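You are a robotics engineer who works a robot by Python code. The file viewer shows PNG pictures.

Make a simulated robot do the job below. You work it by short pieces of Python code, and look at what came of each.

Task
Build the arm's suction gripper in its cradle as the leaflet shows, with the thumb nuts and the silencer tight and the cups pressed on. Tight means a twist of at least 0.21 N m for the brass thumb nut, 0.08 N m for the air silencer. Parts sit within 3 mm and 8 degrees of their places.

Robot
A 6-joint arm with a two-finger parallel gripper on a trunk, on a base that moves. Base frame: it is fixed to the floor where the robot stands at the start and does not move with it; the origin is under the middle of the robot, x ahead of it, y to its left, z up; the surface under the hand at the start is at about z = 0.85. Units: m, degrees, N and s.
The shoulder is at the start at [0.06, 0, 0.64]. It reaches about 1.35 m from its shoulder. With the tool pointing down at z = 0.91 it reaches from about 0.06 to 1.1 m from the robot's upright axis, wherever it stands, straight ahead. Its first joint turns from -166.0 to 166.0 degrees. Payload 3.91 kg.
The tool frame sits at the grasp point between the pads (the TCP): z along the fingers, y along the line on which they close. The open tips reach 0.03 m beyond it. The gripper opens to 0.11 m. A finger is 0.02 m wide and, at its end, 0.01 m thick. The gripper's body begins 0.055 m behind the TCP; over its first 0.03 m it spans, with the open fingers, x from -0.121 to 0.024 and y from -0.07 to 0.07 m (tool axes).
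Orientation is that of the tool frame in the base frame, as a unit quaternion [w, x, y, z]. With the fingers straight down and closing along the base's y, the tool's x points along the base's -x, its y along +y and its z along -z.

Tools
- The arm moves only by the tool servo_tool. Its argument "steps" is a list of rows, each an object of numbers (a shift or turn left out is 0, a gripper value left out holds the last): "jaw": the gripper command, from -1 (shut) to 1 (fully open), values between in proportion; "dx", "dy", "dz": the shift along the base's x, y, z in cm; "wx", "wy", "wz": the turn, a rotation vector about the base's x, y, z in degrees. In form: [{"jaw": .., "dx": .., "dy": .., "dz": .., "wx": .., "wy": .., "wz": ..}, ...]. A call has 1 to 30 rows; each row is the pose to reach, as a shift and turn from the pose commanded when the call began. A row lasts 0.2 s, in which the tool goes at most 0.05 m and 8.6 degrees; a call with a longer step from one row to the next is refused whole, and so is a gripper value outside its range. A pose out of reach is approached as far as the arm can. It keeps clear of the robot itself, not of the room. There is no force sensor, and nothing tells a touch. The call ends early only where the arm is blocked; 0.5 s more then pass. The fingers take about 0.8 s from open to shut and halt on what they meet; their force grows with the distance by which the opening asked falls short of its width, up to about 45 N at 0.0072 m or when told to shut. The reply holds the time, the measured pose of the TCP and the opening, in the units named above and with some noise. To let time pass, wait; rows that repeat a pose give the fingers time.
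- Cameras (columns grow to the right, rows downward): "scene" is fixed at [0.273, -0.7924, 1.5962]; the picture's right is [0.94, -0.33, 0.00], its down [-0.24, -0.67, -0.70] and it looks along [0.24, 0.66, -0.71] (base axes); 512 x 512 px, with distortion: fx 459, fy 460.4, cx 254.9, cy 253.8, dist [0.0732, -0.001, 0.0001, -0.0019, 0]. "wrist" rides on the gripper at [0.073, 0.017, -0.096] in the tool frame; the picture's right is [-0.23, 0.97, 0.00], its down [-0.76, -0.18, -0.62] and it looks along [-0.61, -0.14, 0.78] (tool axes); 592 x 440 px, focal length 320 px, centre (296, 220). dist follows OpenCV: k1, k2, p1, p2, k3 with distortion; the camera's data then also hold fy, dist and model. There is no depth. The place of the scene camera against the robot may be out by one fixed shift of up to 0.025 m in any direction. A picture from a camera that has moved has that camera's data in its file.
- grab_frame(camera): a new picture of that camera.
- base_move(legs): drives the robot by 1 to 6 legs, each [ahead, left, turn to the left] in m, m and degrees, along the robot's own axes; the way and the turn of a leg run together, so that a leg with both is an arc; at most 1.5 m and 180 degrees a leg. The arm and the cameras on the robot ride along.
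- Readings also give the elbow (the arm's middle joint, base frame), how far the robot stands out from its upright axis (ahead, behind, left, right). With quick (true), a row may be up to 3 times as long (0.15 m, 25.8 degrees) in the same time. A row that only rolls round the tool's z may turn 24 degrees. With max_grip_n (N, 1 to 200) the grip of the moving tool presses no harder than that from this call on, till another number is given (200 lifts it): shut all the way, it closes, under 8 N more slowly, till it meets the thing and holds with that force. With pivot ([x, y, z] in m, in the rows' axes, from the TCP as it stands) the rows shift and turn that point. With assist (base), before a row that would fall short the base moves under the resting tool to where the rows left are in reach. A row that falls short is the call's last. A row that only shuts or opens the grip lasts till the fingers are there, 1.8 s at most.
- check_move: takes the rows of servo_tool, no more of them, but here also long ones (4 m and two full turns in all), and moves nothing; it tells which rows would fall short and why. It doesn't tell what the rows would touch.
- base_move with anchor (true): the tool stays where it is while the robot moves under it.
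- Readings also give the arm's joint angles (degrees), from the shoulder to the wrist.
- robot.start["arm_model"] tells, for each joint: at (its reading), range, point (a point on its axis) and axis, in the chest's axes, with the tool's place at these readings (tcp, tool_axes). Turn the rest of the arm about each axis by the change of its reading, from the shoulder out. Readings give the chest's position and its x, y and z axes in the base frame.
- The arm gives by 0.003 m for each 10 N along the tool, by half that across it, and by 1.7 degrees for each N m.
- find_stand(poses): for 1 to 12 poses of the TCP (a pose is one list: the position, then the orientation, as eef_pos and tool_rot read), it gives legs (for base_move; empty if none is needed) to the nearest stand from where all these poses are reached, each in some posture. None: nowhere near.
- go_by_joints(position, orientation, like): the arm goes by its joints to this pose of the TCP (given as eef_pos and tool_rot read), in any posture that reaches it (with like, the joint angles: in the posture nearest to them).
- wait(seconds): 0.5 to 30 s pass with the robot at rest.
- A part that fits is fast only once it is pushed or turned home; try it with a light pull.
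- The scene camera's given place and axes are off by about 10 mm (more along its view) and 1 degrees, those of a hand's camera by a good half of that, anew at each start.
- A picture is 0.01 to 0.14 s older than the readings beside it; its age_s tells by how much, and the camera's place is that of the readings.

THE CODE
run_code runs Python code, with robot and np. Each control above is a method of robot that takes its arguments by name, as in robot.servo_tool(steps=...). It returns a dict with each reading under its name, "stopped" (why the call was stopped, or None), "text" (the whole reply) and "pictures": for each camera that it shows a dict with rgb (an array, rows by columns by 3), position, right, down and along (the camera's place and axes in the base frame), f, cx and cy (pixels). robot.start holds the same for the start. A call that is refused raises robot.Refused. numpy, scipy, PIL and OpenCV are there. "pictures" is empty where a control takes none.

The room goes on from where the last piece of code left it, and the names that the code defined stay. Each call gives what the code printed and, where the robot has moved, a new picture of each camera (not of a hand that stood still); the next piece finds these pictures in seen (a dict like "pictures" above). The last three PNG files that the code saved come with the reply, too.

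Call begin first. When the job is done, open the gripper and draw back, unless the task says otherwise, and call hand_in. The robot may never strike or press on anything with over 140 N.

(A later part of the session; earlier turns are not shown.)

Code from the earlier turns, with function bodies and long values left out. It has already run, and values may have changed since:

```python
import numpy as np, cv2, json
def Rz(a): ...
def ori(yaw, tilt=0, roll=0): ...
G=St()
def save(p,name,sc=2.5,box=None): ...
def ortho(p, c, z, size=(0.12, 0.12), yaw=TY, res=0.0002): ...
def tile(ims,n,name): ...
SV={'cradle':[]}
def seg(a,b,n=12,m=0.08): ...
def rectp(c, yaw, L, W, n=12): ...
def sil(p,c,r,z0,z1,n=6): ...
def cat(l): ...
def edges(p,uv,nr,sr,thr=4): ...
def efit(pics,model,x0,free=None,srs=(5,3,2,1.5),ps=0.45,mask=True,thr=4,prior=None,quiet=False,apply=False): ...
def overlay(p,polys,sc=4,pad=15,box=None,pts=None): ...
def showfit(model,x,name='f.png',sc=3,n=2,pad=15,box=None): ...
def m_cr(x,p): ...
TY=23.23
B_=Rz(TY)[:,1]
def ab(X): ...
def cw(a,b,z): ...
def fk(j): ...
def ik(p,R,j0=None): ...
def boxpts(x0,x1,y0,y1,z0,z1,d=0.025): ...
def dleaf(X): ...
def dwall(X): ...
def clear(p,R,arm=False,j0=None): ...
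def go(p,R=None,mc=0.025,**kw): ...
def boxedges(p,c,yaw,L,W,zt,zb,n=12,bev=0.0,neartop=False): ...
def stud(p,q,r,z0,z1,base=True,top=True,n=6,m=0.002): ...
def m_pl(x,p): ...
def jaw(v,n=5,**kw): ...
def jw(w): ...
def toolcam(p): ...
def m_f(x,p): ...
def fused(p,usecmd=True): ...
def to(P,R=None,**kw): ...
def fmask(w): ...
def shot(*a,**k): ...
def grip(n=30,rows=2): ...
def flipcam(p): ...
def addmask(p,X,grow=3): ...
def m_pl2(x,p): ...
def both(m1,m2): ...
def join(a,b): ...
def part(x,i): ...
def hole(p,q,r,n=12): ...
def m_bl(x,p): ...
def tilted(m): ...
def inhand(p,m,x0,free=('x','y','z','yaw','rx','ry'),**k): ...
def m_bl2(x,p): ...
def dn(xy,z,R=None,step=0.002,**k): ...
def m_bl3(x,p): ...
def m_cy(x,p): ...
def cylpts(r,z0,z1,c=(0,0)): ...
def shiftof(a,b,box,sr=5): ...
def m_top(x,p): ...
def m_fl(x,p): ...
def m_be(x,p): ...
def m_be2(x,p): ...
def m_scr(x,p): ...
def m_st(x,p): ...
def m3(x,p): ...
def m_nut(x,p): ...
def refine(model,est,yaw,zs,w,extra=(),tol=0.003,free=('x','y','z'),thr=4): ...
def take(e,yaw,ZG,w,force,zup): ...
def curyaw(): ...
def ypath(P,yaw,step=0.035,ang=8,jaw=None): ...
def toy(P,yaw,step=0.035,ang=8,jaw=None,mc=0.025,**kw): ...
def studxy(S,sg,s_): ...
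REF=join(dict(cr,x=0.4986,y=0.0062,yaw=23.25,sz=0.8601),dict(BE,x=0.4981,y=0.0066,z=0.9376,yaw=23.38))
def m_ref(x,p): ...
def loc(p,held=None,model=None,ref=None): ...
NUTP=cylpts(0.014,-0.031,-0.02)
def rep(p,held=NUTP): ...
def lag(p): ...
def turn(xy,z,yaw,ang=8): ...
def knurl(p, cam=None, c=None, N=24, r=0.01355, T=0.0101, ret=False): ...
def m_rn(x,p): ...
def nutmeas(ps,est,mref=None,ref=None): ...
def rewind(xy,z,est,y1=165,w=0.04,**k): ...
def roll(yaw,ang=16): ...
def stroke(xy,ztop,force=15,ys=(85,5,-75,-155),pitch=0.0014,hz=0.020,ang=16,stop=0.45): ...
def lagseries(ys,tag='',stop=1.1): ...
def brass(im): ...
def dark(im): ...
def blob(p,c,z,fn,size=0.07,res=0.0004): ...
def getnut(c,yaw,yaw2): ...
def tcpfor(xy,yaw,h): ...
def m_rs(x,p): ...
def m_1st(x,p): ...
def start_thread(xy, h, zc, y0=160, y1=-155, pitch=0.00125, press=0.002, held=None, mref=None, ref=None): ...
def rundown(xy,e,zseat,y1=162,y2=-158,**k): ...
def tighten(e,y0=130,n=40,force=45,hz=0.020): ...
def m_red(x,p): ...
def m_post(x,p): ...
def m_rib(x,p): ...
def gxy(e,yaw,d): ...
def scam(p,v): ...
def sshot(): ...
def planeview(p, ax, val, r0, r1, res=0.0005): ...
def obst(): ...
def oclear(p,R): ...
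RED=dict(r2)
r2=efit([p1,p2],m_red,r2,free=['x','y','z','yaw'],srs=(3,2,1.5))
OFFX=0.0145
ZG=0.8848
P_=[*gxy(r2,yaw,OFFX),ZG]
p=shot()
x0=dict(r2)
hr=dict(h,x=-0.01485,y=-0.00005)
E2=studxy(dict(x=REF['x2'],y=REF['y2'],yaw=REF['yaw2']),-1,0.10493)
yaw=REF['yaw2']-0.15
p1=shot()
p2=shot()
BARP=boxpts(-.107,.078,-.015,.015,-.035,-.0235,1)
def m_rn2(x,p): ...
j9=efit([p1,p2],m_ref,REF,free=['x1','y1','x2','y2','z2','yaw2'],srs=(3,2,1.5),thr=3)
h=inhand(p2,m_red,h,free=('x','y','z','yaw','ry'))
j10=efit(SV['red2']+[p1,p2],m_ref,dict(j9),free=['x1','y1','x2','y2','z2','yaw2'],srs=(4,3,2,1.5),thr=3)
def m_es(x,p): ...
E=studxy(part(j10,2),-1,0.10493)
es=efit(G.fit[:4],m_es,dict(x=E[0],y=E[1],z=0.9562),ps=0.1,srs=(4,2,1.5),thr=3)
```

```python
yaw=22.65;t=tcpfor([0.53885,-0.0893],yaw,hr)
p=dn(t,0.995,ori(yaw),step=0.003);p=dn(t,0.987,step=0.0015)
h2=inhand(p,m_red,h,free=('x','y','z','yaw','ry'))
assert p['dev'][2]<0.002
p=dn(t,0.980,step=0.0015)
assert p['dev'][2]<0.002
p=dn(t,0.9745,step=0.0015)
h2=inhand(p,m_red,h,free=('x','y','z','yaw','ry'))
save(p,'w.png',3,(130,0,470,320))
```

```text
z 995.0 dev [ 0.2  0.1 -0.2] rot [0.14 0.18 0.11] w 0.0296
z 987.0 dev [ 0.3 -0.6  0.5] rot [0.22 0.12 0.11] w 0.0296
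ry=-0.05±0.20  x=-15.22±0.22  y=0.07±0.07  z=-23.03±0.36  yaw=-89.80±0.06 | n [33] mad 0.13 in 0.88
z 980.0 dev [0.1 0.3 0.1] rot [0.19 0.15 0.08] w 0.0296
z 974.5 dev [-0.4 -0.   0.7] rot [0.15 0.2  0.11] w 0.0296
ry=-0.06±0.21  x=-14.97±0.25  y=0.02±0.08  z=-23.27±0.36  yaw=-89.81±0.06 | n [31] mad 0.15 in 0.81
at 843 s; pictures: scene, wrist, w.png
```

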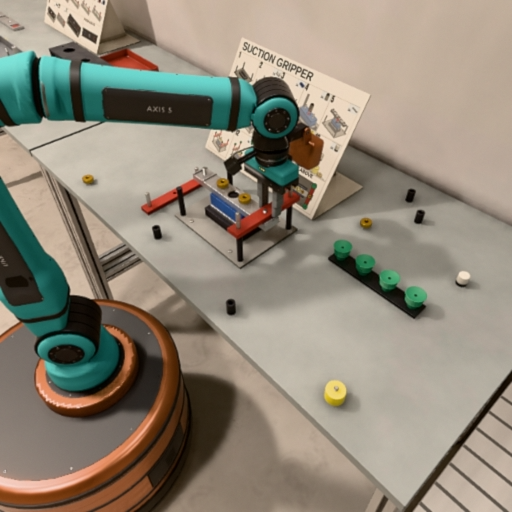

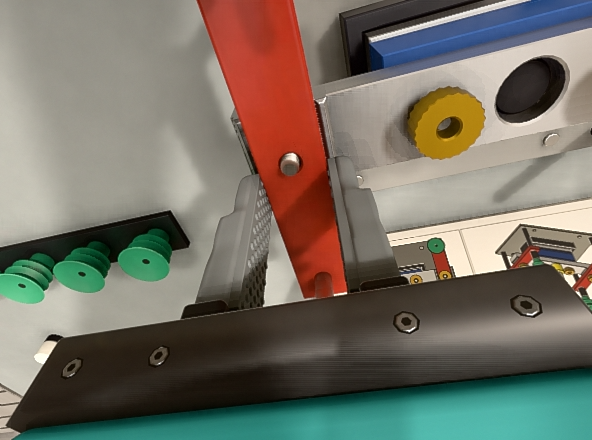

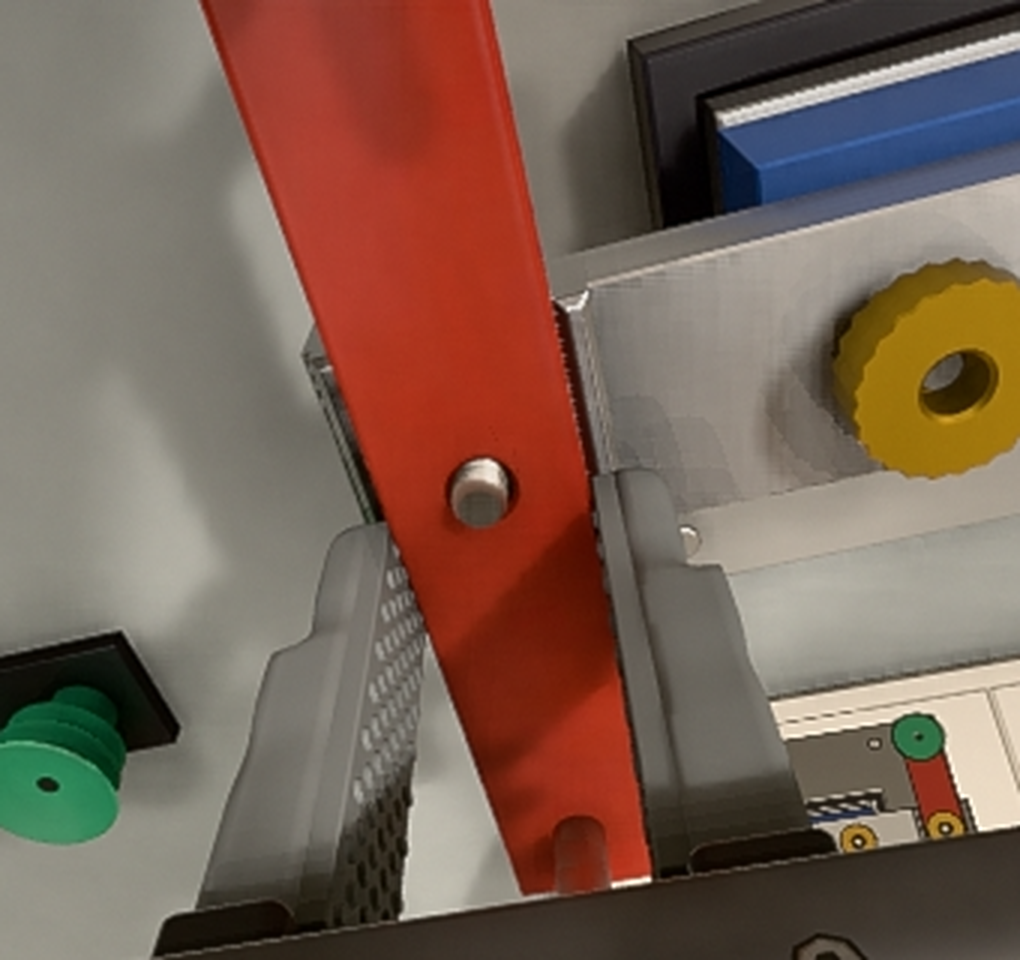

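```python
p=dn(t,0.9722,step=0.001)
jaw(jw(0.042),3)
to([*t,0.99],step=0.008);to([*t,1.04],step=0.02,jaw=1);p1=shot()
toy([*cw(0,-0.105,0)[:2],1.05],-67);p2=shot()
def m_red2(x,p):
    c=np.array([x['x'],x['y'],x['z']]);Rr=Rz(x['yaw'])
    out=rectp(c-[0,0,0.0004],x['yaw'],x['L'],x['W'],14)
    for sg in(1,-1): out+=stud(p,c+Rr@[0,sg*x['S'],0],x['rs'],x['z'],x['z']+x['H'],n=5,m=0.004)
    return out
R2=efit([p1,p2],tilted(m_red2),dict(RED,x=0.53885,y=-0.0893,z=0.9483,yaw=22.85-90,rx=0,ry=0),free=['x','y','z','yaw','rx','ry'],srs=(4,2,1.5));showfit(tilted(m_red2),R2,sc=2)
G.extra.append(np.array([cw(a,b,0.949) for a in np.linspace(-.092,.092,30) for b in(-.12,-.105,-.09)]+[cw(a,-.105,0.988) for a in(-.08,-.075,-.07,.07,.075,.08)]))
SV['red1']=[]
for c,y,z in((cw(-0.04,0.17,0),23,1.05),(cw(-0.04,0.18,0),113,1.03),(cw(-0.045,0.18,0),190,1.03)):
    toy([c[0],c[1],z],y);SV['red1'].append(shot())
tile([ortho(p,cw(-0.045,0.175,0),0.8607,(0.14,0.26),res=0.0003,yaw=TY) for p in SV['red1']],3,'o.png')
```

```text
z 972.2 dev [0.3 0.4 0. ] rot [0.15 0.18 0.09] w 0.0296
x=539.31±0.36  y=-88.99±0.33  z=949.26±0.39  yaw=-67.09±0.06  rx=-0.07±0.15  ry=0.02±0.12 | n [52, 93] mad 0.15 in 0.96
   shifts [[0.03, -0.16, -0.18], [-0.03, 0.16, 0.18]]
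at 864 s; pictures: scene, wrist, f.png, o.png
```

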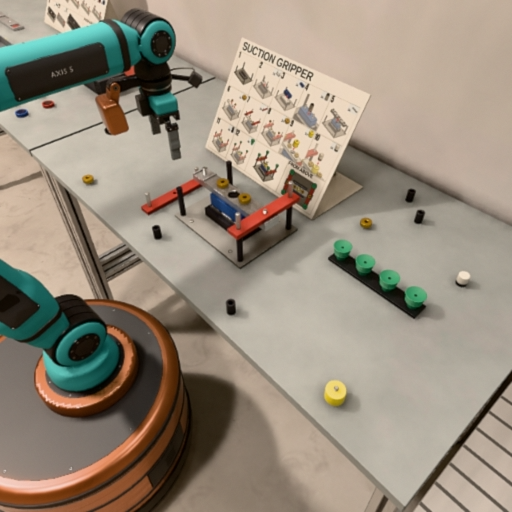

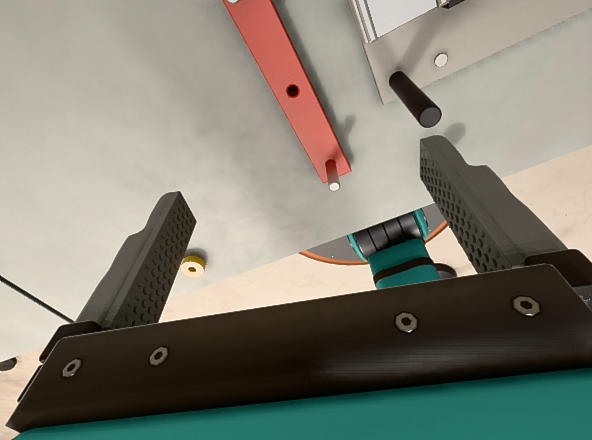

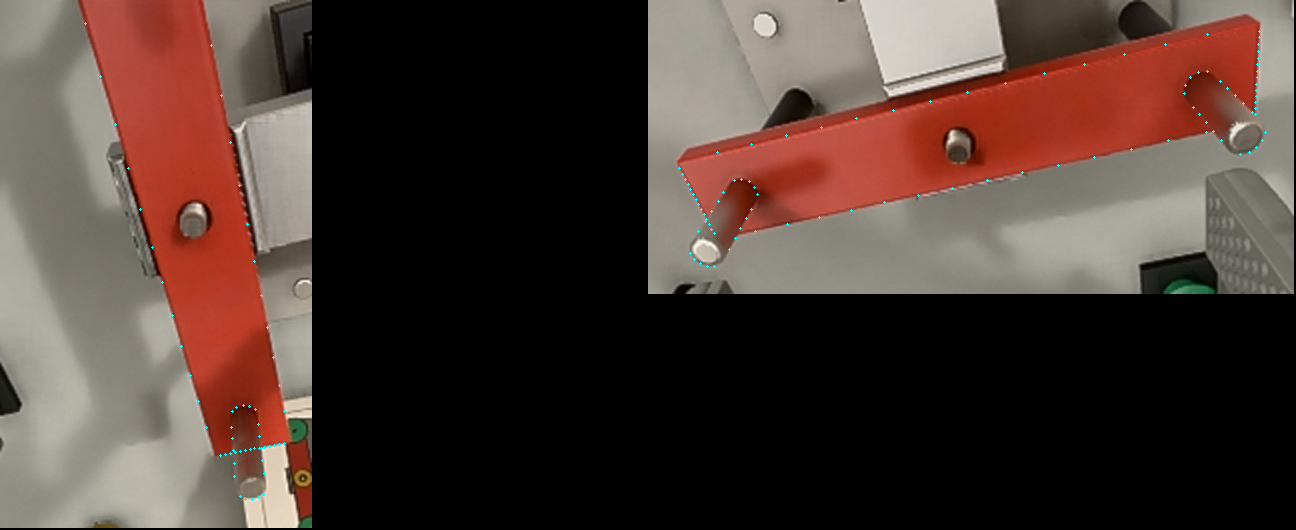

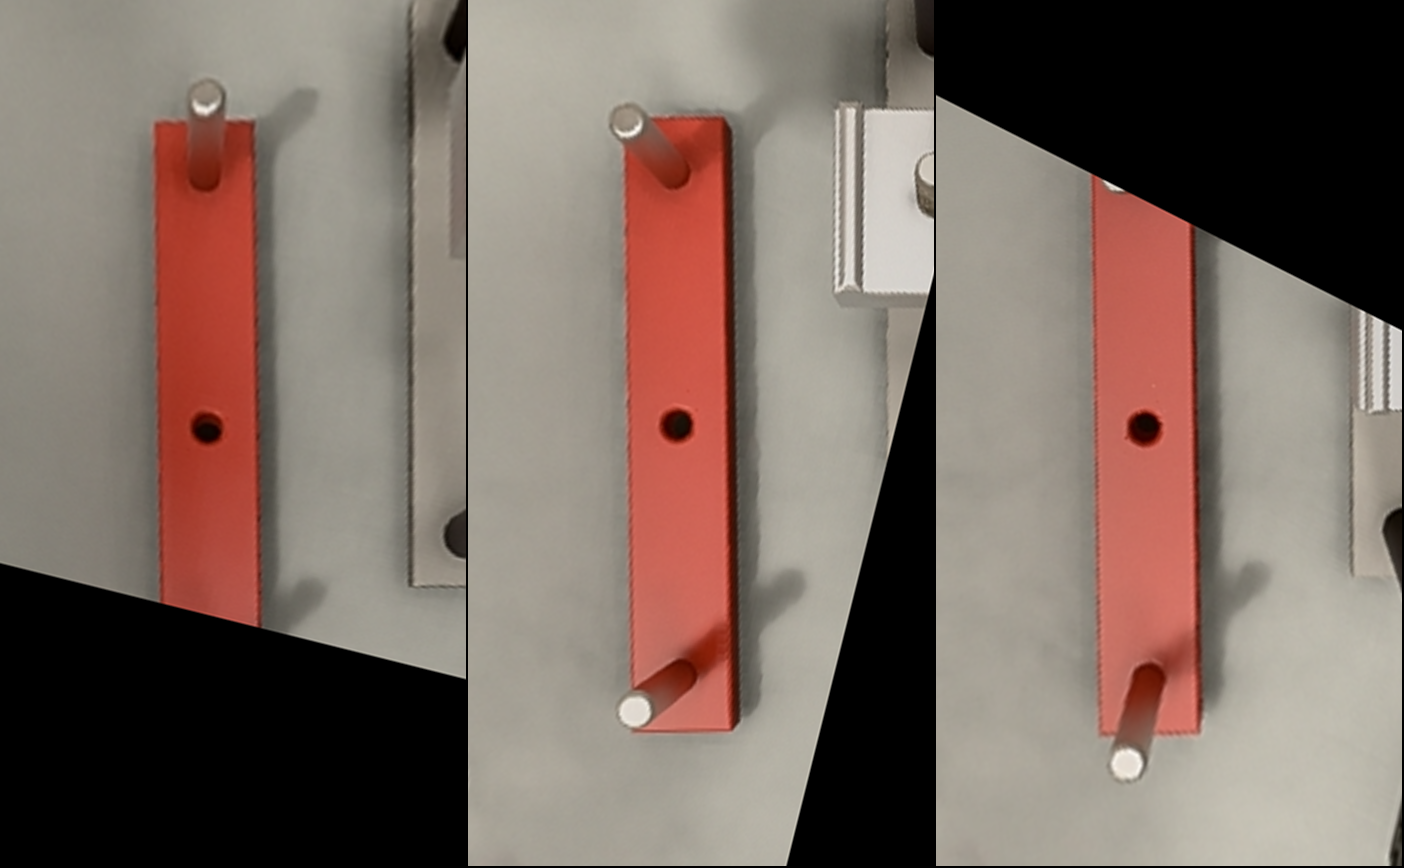

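```python
c=cw(-0.043,0.1825,0)
r1=efit(SV['red1'],m_red,dict(RED,x=c[0],y=c[1],yaw=23.9-90),free=['x','y','z','yaw'],srs=(4,2,1.5))
OFFX=-0.008;ZG=0.8848;yaw=r1['yaw']+90
P_=[*gxy(r1,yaw,OFFX),ZG];print(clear(P_,ori(yaw),True),oclear(P_,ori(yaw)))
toy([*P_[:2],1.03],yaw,jaw=jw(0.048))
to([*P_[:2],0.96],step=0.02);p1=shot()
to([*P_[:2],0.92],step=0.015);p2=shot()
b=efit([p1,p2],m_red,r1,free=['x','y','z','yaw'],srs=(3,2,1.5))
assert np.hypot(b['x']-r1['x'],b['y']-r1['y'])<0.002
r1=b;yaw=r1['yaw']+90;P_=[*gxy(r1,yaw,OFFX),ZG];assert oclear(P_,ori(yaw)).min()>3
to([*P_[:2],0.895],ori(yaw),step=0.008,jaw=jw(0.042))
p=dn(P_[:2],ZG,step=0.003)
assert np.abs(p['dev']).max()<0.002
print(grip(40))
to([*P_[:2],0.90],step=0.005);to([*P_[:2],0.93],step=0.012);p=shot()
x0=dict(r1);x0.update(x=-OFFX,y=0,z=r1['z']-ZG,yaw=-90)
h=inhand(p,m_red,x0,free=('x','y','z','yaw','ry'),prior={'z':0.0004});showfit(tilted(m_red),h,sc=3,box=(150,0,450,320))
```

```text
x=387.15±0.28  y=156.73±0.26  z=860.71±0.34  yaw=-66.05±0.04 | n [65, 106, 68] mad 0.18 in 0.86
   shifts [[0.45, -0.26, 0.39], [-0.62, 0.08, -0.07], [0.18, 0.17, -0.32]]
(np.float64(0.093), np.float64(0.215), array([-26., -22.,   0., 129.,   0.,  73.,   2.]), np.float64(0.0)) [ 4.2 20.  21.7 39.8 66.3 83.2 84.2 79. ]
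x=387.06±0.33  y=156.35±0.32  z=861.13±0.35  yaw=-65.99±0.03 | n [79, 77] mad 0.20 in 0.89
   shifts [[0.4, -0.02, -0.11], [-0.4, 0.03, 0.11]]
z 884.8 dev [0.2 0.3 0.3] rot [0.01 0.25 0.04] w 0.0422
0.0292
ry=0.18±0.10  x=8.22±0.07  y=-0.06±0.06  z=-24.12±0.18  yaw=-90.07±0.05 | n [45] mad 0.24 in 0.98
at 881 s; pictures: scene, wrist, f.png
```

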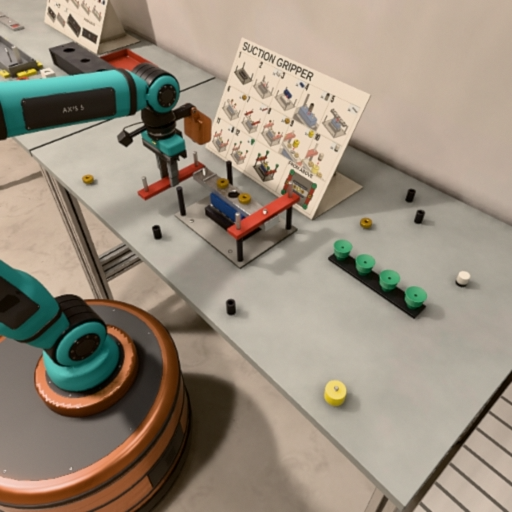

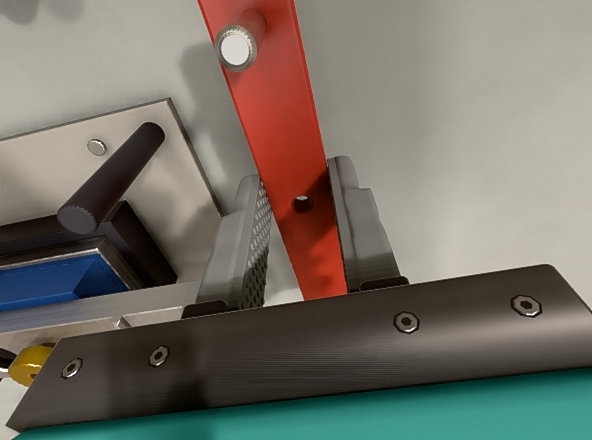

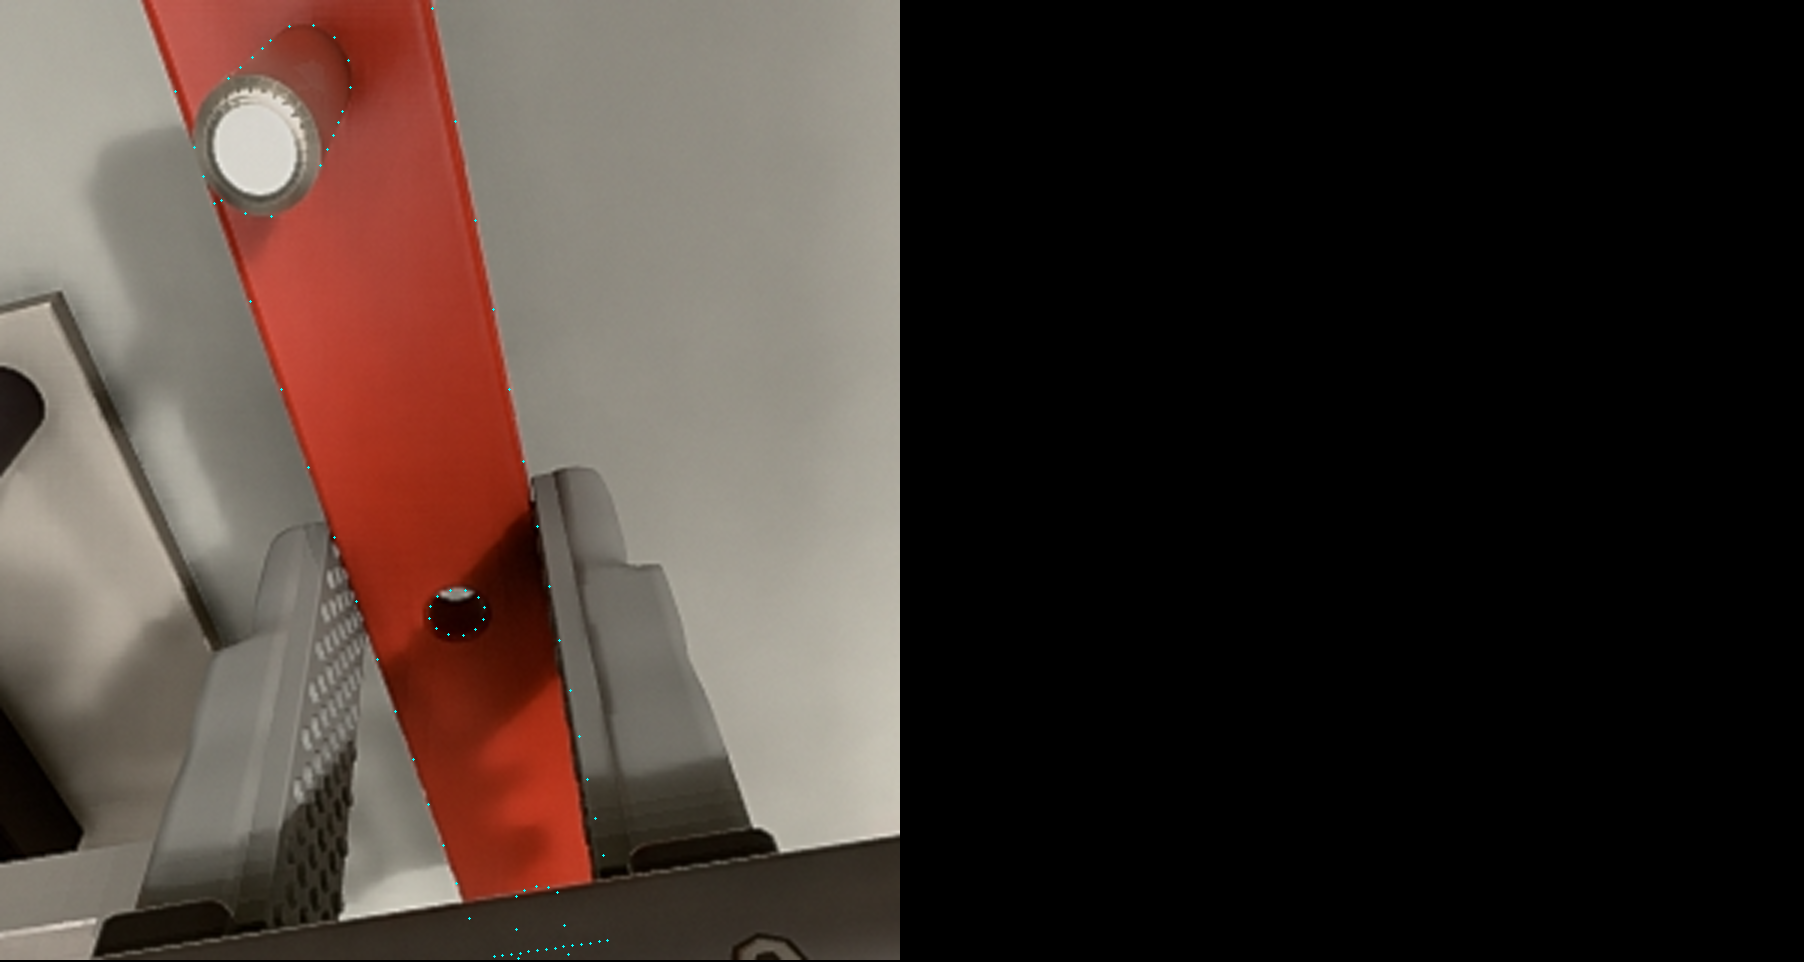

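```python
hr=dict(h,x=0.0082,y=-0.00008)
REF=dict(j10);REF.update(z2=0.9374)
to([*G.p[:2],1.015],step=0.02)
E1=studxy(part(REF,2),1,0.10493);yaw=22.9
ps=[]
for d,z in((0.04,1.005),(-0.04,1.005)):
    to([*(tcpfor(E1,yaw,hr)+d*B_[:2]),z],ori(yaw),step=0.02);ps.append(shot())
BARP=boxpts(-.08,.1,-.015,.015,-.035,-.0235,1)
for q in ps: addmask(q,BARP,2);addmask(q,cylpts(0.005,-0.024,0.016,(-0.0673,0)),2)
def m_re(x,p): return m_scr(part(x,1),p)+m_be2(part(x,2),p)
j11=efit(ps+SV['red1'],m_ref,REF,free=['x1','y1','x2','y2','z2','yaw2'],srs=(4,3,2,1.5),thr=3);f=G.fit
E=studxy(part(j11,2),1,0.10493);print(E,E1,G.off)
es=efit(f[:4],m_es,dict(x=E[0],y=E[1],z=0.9556),ps=0.15,srs=(3,2,1.5),thr=3);showfit(m_es,es,sc=6,n=4)
```

```text
x1=499.40±0.23  y1=6.28±0.23  x2=498.61±0.23  y2=7.31±0.22  z2=936.90±0.25  yaw2=23.21±0.05 | n [65, 78, 84, 10, 8] mad 0.38 in 0.74
   shifts [[0.39, -0.16, -0.16], [-0.52, -0.43, -0.02], [0.49, -0.12, 0.38], [-0.61, 0.44, -0.19], [0.25, 0.26, -0.18]]
[0.4573 0.1037] [0.4574 0.1042] [-0.0009  0.0015  0.0011]
x=457.23±0.20  y=103.77±0.10  z=957.64±0.42 | n [10, 16, 18, 13] mad 0.26 in 0.75
   shifts [[-0.06, -0.07, -0.03], [0.1, 0.06, 0.05], [-0.03, -0.01, -0.02], [-0.0, 0.02, -0.0]]
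at 887 s; pictures: scene, wrist, f.png
```

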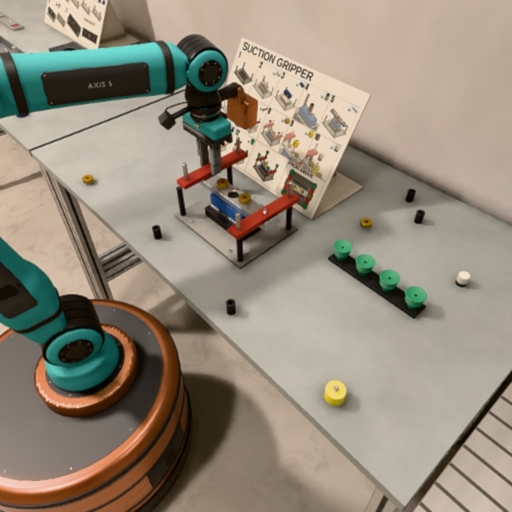

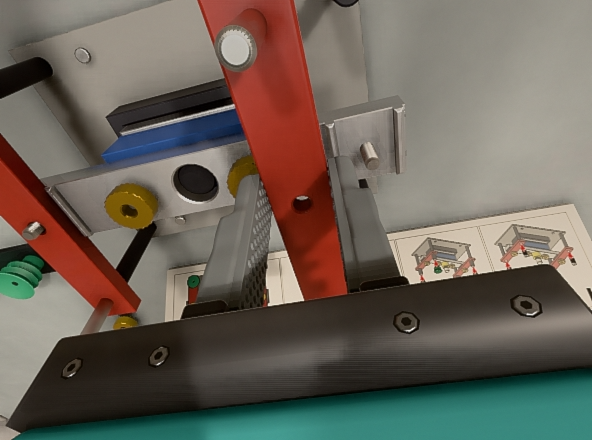

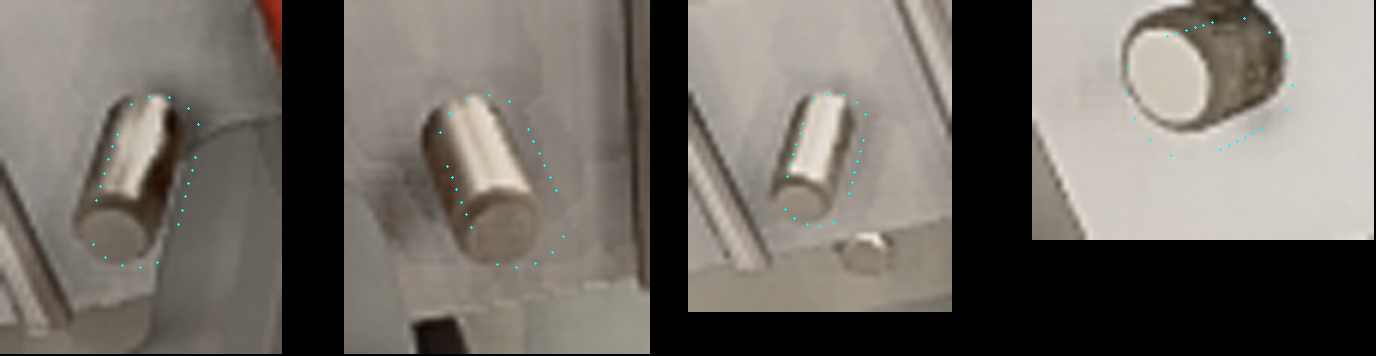

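```python
x0=dict(REF,S2=0.1040,x2=0.4983,y2=0.0064,yaw2=22.85,z2=0.9375)
j11=efit(ps+SV['red1'][:2]+SV['red2'],m_ref,x0,free=['x1','y1','x2','y2','z2','yaw2','S2','H2'],srs=(3,2,1.5,1.2),thr=3);f=G.fit
E=studxy(part(j11,2),1,j11['S2']);print(E,studxy(part(j11,2),-1,j11['S2']))
es=efit(f[:4],m_es,dict(x=E[0],y=E[1],z=0.9556),ps=0.15,srs=(2,1.5),thr=3);showfit(m_es,es,sc=6,n=4)
tile([overlay(q,m_ref(j11,q),1.4,box=(0,0,592,300)) for q in f[:4]],2,'m.png')
```

```text
x1=499.05±0.19  y1=6.89±0.19  x2=498.60±0.18  y2=6.54±0.18  z2=937.73±0.13  yaw2=22.91±0.04  S2=104.17±0.08  H2=17.88±0.15 | n [68, 84, 85, 12, 18, 41, 48] mad 0.21 in 0.87
   shifts [[0.41, 0.24, -0.36], [-0.54, -0.12, -0.71], [0.38, 0.44, 0.09], [-0.75, 0.52, -0.09], [-0.08, -0.58, 0.33], [0.42, -0.07, 0.08], [0.16, -0.42, -0.24]]
[0.458  0.1025] [ 0.5392 -0.0894]
x=458.13±0.19  y=102.51±0.09  z=955.82±0.36 | n [10, 19, 21, 14] mad 0.08 in 0.89
   shifts [[-0.04, -0.01, -0.02], [0.03, 0.03, 0.05], [-0.05, 0.01, -0.04], [0.06, -0.03, 0.02]]
at 887 s; pictures: f.png, m.png
```

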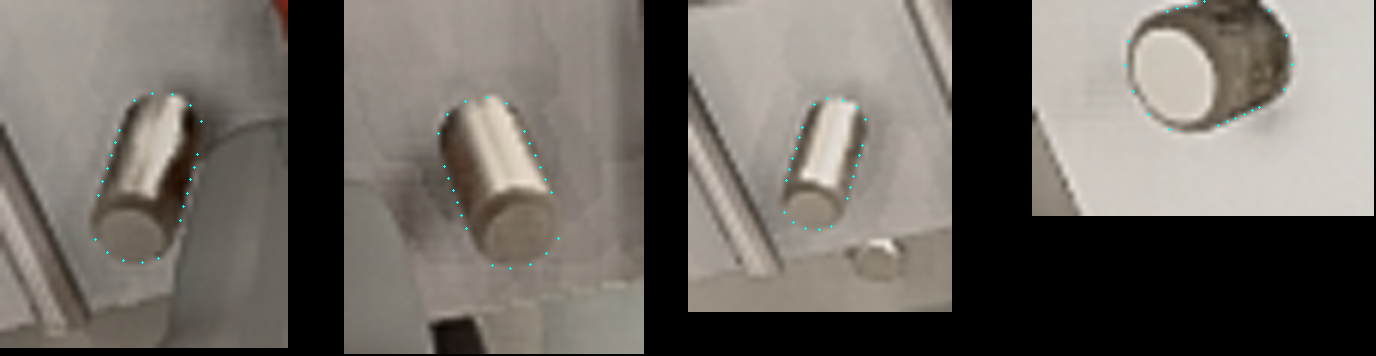

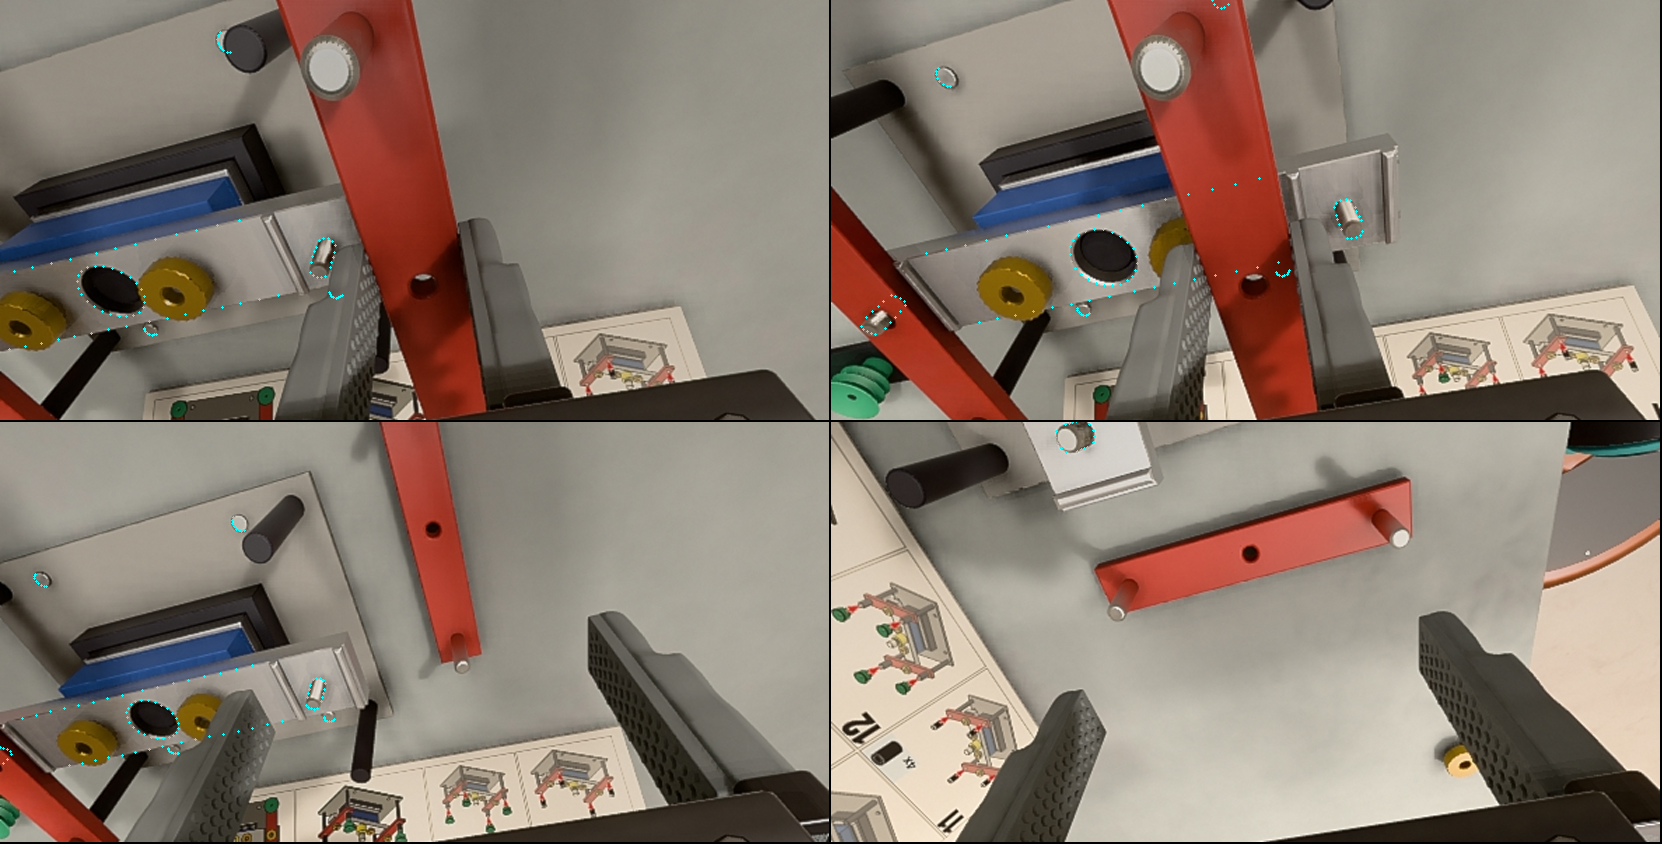

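```python
REF=dict(j11);E1=np.array([0.4581,0.1024]);E2=np.array([0.5391,-0.0893])
yaw=22.9;t=tcpfor(E1,yaw,hr)
to([*t,1.005],ori(yaw),step=0.02)
p=dn(t,0.995,step=0.003);p=dn(t,0.987,step=0.0015)
h2=inhand(p,m_red,h,free=('x','y','z','yaw','ry'))
assert p['dev'][2]<0.002
p=dn(t,0.980,step=0.0015)
assert p['dev'][2]<0.002
p=dn(t,0.9745,step=0.0015)
assert p['dev'][2]<0.002
h2=inhand(p,m_red,h,free=('x','y','z','yaw','ry'))
p=dn(t,0.9722,step=0.001)
jaw(jw(0.042),3)
to([*t,0.99],step=0.008);to([*t,1.04],step=0.02,jaw=1);p1=shot()
toy([*E1,1.05],113);p2=shot()
R1=efit([p1,p2],tilted(m_red2),dict(RED,x=E1[0],y=E1[1],z=0.9485,yaw=22.9-90,rx=0,ry=0),free=['x','y','z','yaw','rx','ry'],srs=(4,2,1.5));showfit(tilted(m_red2),R1,sc=2)
G.extra.append(np.array([cw(a,b,0.949) for a in np.linspace(-.092,.092,30) for b in(.12,.105,.09)]+[cw(a,.105,0.988) for a in(-.08,-.075,-.07,.07,.075,.08)]))
```

```text
z 995.0 dev [-0.8  0.4 -0.6] rot [0.01 0.23 0.27] w 0.0292
z 987.0 dev [-0.3  0.6  0.2] rot [-0.1   0.26  0.22] w 0.0292
ry=0.21±0.10  x=8.22±0.07  y=-0.17±0.06  z=-24.25±0.17  yaw=-90.10±0.06 | n [45] mad 0.17 in 0.96
z 980.0 dev [-0.1  1.  -0. ] rot [-0.11  0.22  0.26] w 0.0292
z 974.5 dev [0.1 0.6 0. ] rot [-0.06  0.2   0.15] w 0.0292
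ry=0.00±0.11  x=8.25±0.06  y=0.01±0.08  z=-23.53±0.24  yaw=-90.01±0.06 | n [41] mad 0.16 in 0.90
z 972.2 dev [-0.1  0.7  0.4] rot [-0.09  0.16  0.16] w 0.0292
x=457.73±0.33  y=102.76±0.32  z=949.35±0.34  yaw=-66.97±0.04  rx=-0.11±0.13  ry=-0.03±0.08 | n [66, 91] mad 0.17 in 0.89
   shifts [[0.21, 0.53, -0.31], [-0.21, -0.53, 0.3]]
at 905 s; pictures: scene, wrist, f.png
```

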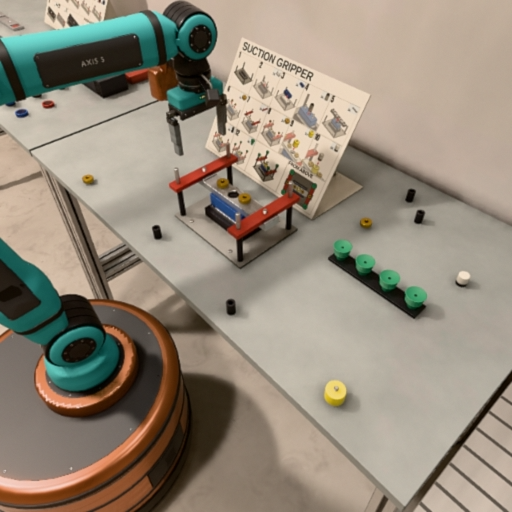

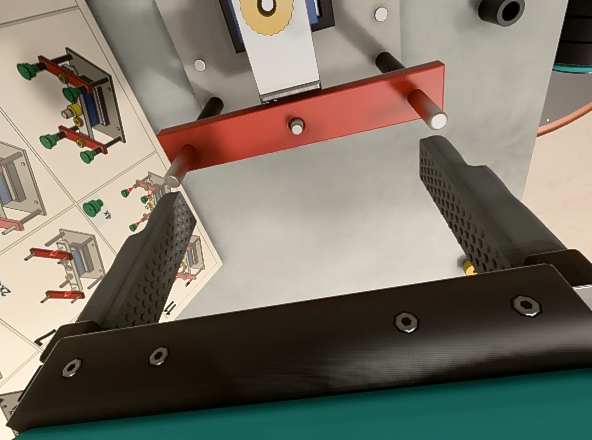

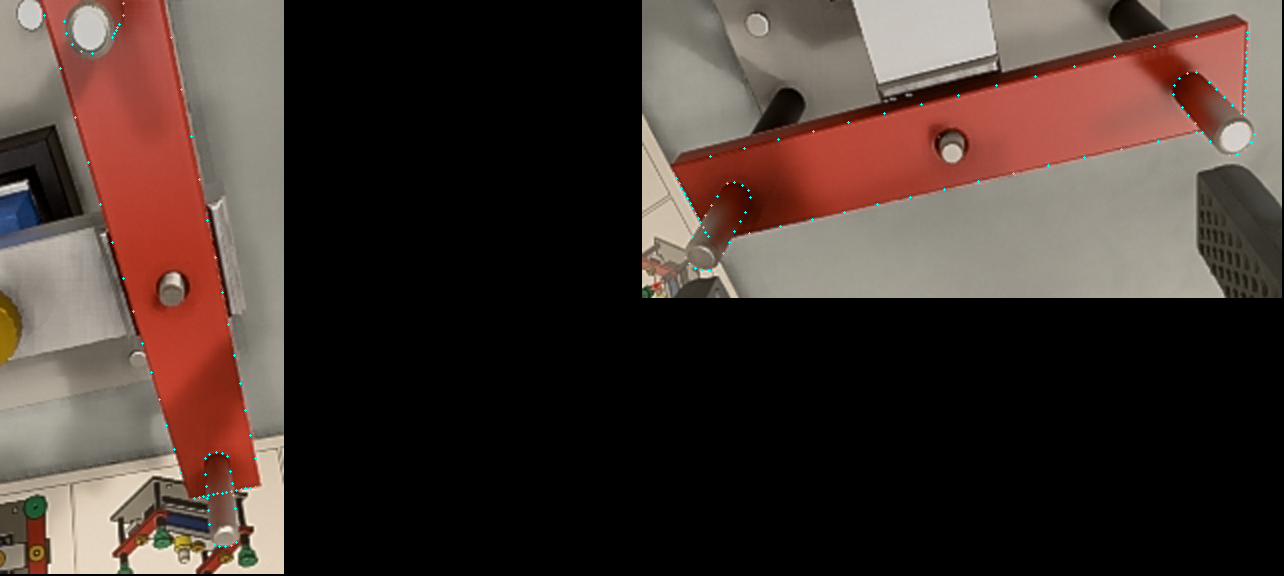

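```python
c=blob(SV['filt'][1],cw(-0.17,0.38,0),0.859,brass);print(ab(c))
toy([c[0],c[1],1.05],113)
h,pn=getnut(c,100,160);showfit(tilted(m_nut),h,sc=6)
```

```text
[-0.172   0.3855]
x=188.61±0.05  y=291.86±0.06 | n [79] mad 0.22 in 0.86
x=188.34±0.26  y=292.07±0.27 | n [80, 80, 79] mad 0.19 in 0.93
   shifts [[0.12, -0.1, 0.07], [0.07, -0.07, -0.06], [-0.19, 0.16, 0.2]]
width 0.0272
x=0.53±0.16  y=-0.14±0.06  z=-19.85±0.24 | n [66] mad 0.24 in 0.98
at 922 s; pictures: scene, wrist, f.png
```

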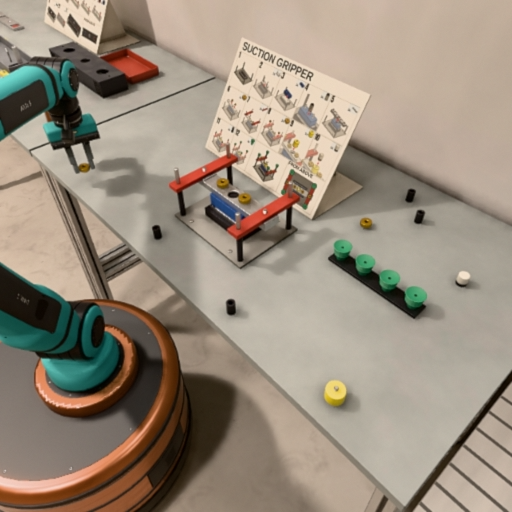

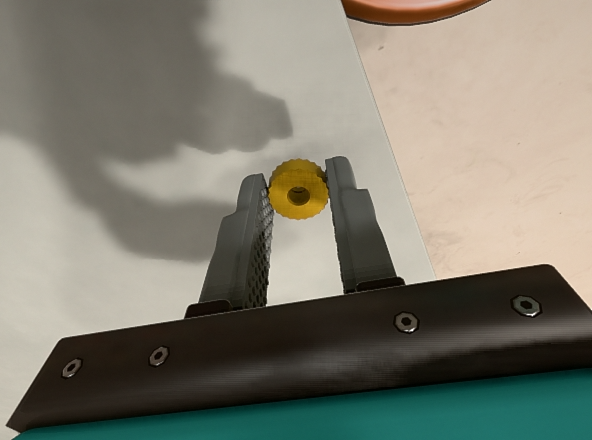

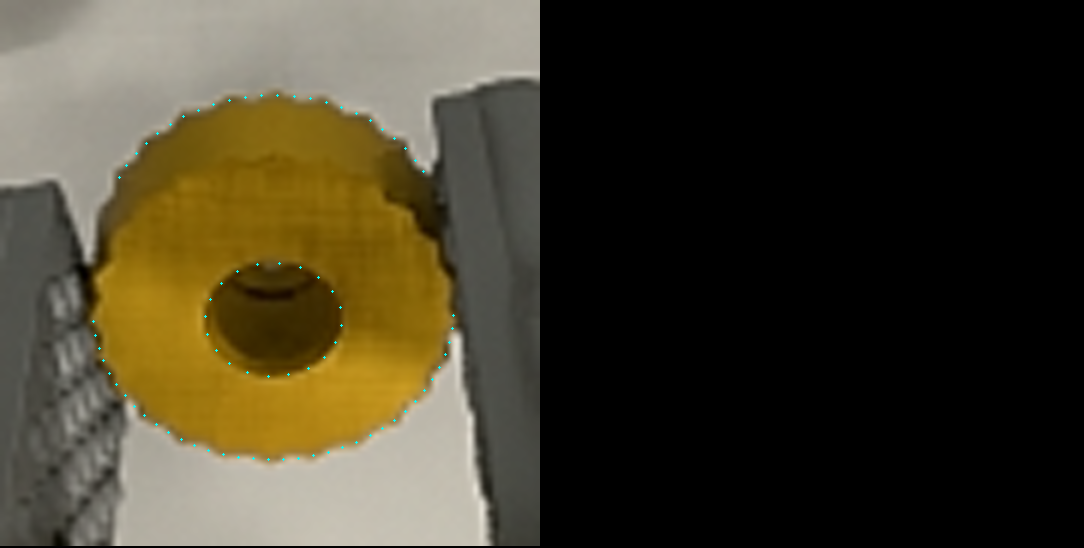

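```python
def m_all(x,p):
    b=part(x,2);c=np.array([b['x'],b['y'],b['z']]);Rr=Rz(b['yaw']);out=m_scr(part(x,1),p)
    for sg in(1,-1): out.append(seg(c+Rr@[sg*b['W']/2,-0.08,-0.0003],c+Rr@[sg*b['W']/2,0.08,-0.0003],16))
    if G.hole: out+=hole(p,c,b['R'],24)
    return out+m_red2(part(x,4),p)+m_red2(part(x,5),p)
G.hole=True
REF2=dict(REF);REF2.update({k+'4':v for k,v in dict(RED,x=0.4579,y=0.1026,z=0.949,yaw=-67.0).items()});REF2.update({k+'5':v for k,v in dict(RED,x=0.5392,y=-0.0892,z=0.949,yaw=-67.09).items()})
to([*G.p[:2],1.05],step=0.025)
toy([*E1,1.05],60)
to([*(E1+0.025*B_[:2]),1.03]);p1=shot()
toy([*(E1+0.025*B_[:2]),1.03],175);to([*(E1-0.02*B_[:2]),1.015]);p2=shot()
for q in(p1,p2): addmask(q,NUTP,2)
def m_as(x,p): return m_all(x,p)+m_1st(part(x,3),p)
x0=dict(REF2,x3=E1[0],y3=E1[1],z3=0.9556,h3=0.006)
j12=efit([p1,p2],m_as,x0,free=['x3','y3','z3','x4','y4','z4','yaw4'],srs=(3,2,1.5),thr=3,ps=0.5);showfit(m_as,j12,sc=2,box=(100,0,500,300));print(E1,G.off)
h=inhand(p2,m_nut,h,free=('x','y','z'),prior={'z':0.0003})
```

```text
x4=457.54±0.08  y4=102.57±0.15  z4=950.00±0.21  yaw4=-66.99±0.05  x3=456.39±1.15  y3=101.57±0.65  z3=959.29±2.97 | n [96, 103] mad 0.18 in 0.90
   shifts [[0.11, 0.7, 0.03], [-0.32, -0.51, -0.28]]
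[0.4581 0.1024] [-0.0015  0.002   0.0012]
x=0.56±0.14  y=-0.15±0.06  z=-19.86±0.22 | n [66] mad 0.23 in 0.97
at 934 s; pictures: scene, wrist, f.png
```

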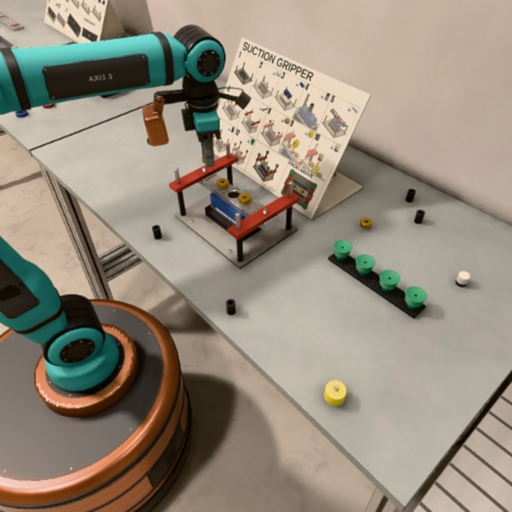

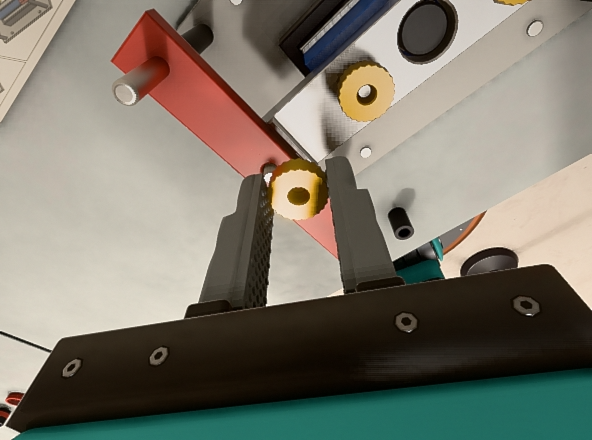

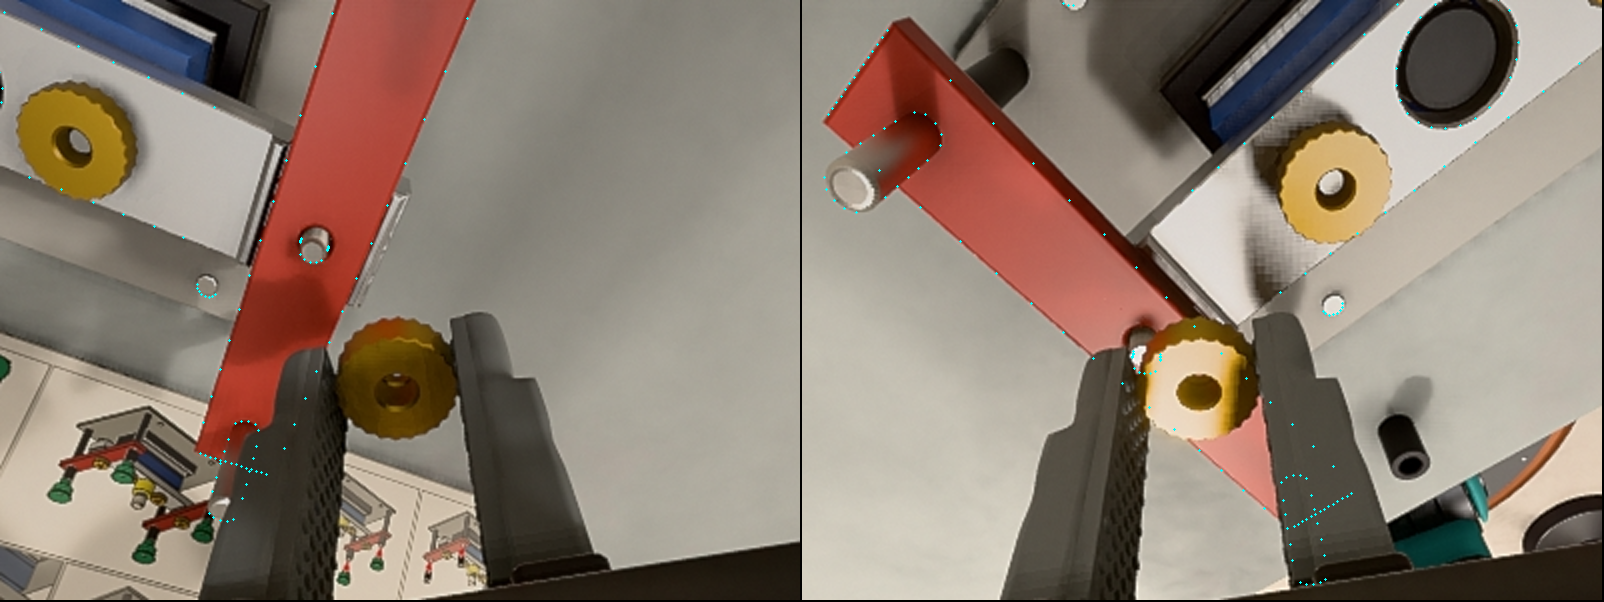

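```python
j12=efit([p1,p2],m_as,x0,free=['x3','y3','x4','y4','yaw4'],srs=(3,2,1.5),thr=3,ps=0.7)
REF2.update(x4=j12['x4'],y4=j12['y4'],yaw4=j12['yaw4'],z4=0.9492,z5=0.9492)
def sync(P,yaw,zs,held,mref=None,ref=None,step=0.01):
    ds=[]
    for z in zs:
        toy([P[0],P[1],z],yaw,step=step);p=shot(learn=0);Pv=loc(p,held,mref or m_all,ref or REF2);ds.append(Pv-p['cp']);print('  vis-cmd',((ds[-1]-G.off)*1e3).round(2),'dev',(p['dev']*1e3).round(1))
    d=np.mean(ds,0)-G.off;G.off=G.off+np.clip(d,-0.0015,0.0015)*[0.8,0.8,0.5];print('off',G.off*1e3);return p
h=dict(x=0.00055,y=-0.00015);XY=np.array([(j12['x3']+E1[0])/2,(j12['y3']+E1[1])/2]);print(XY)
sync(tcpfor(XY,175,h),175,(1.008,1.002,0.997),NUTP)
p=start_thread(XY,h,0.9895,y0=175,y1=-145,mref=m_all,ref=REF2)
```

```text
x4=457.37±0.08  y4=102.64±0.16  yaw4=-67.01±0.06  x3=457.77±0.15  y3=102.43±0.16 | n [95, 104] mad 0.21 in 0.87
   shifts [[0.05, 0.74, 0.09], [-0.46, -0.7, -0.79]]
[0.4579 0.1024]
  vis-cmd [-0.57 -0.63 -0.93] dev [ 0.  -0.3 -0.2]
  vis-cmd [-0.65 -0.44 -1.53] dev [ 0.4 -1.2 -0.7]
  vis-cmd [-0.55 -0.2  -0.54] dev [-0.1 -0.2  0.5]
off [-1.9241  1.6554  0.7498]
z 994.5 dev [ 0.5 -1.3  0.6] rot [0.05 0.12 0.06] w 0.0272
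   vis [458.5 101.6 994.2] vis-cmd [ 0.  -0.6 -0.3]
z 987.5 dev [-0.1 -0.7  0.8] rot [0.05 0.22 0.05] w 0.0272
   vis [457.9 102.2 988.4] vis-cmd [-0.6  0.   0.9]
after stroke dev [ 0.1 -0.2  1.4] lag 0.2
   vis [458.4 102.7 987.3] vis-cmd [-0.1  0.1  1. ]
z 990.4 dev [ 0.2 -0.6 -2. ] rot [-0.05  0.25  0.02] w 0.0272
   vis [458.6 102.7 988. ] vis-cmd [ 0.1  0.1 -2.4]
z 988.4 dev [ 0.4  0.8 -0.6] rot [-0.17  0.17  0.05] w 0.0272
rise under pull 0.61
at 955 s; pictures: scene, wrist
```

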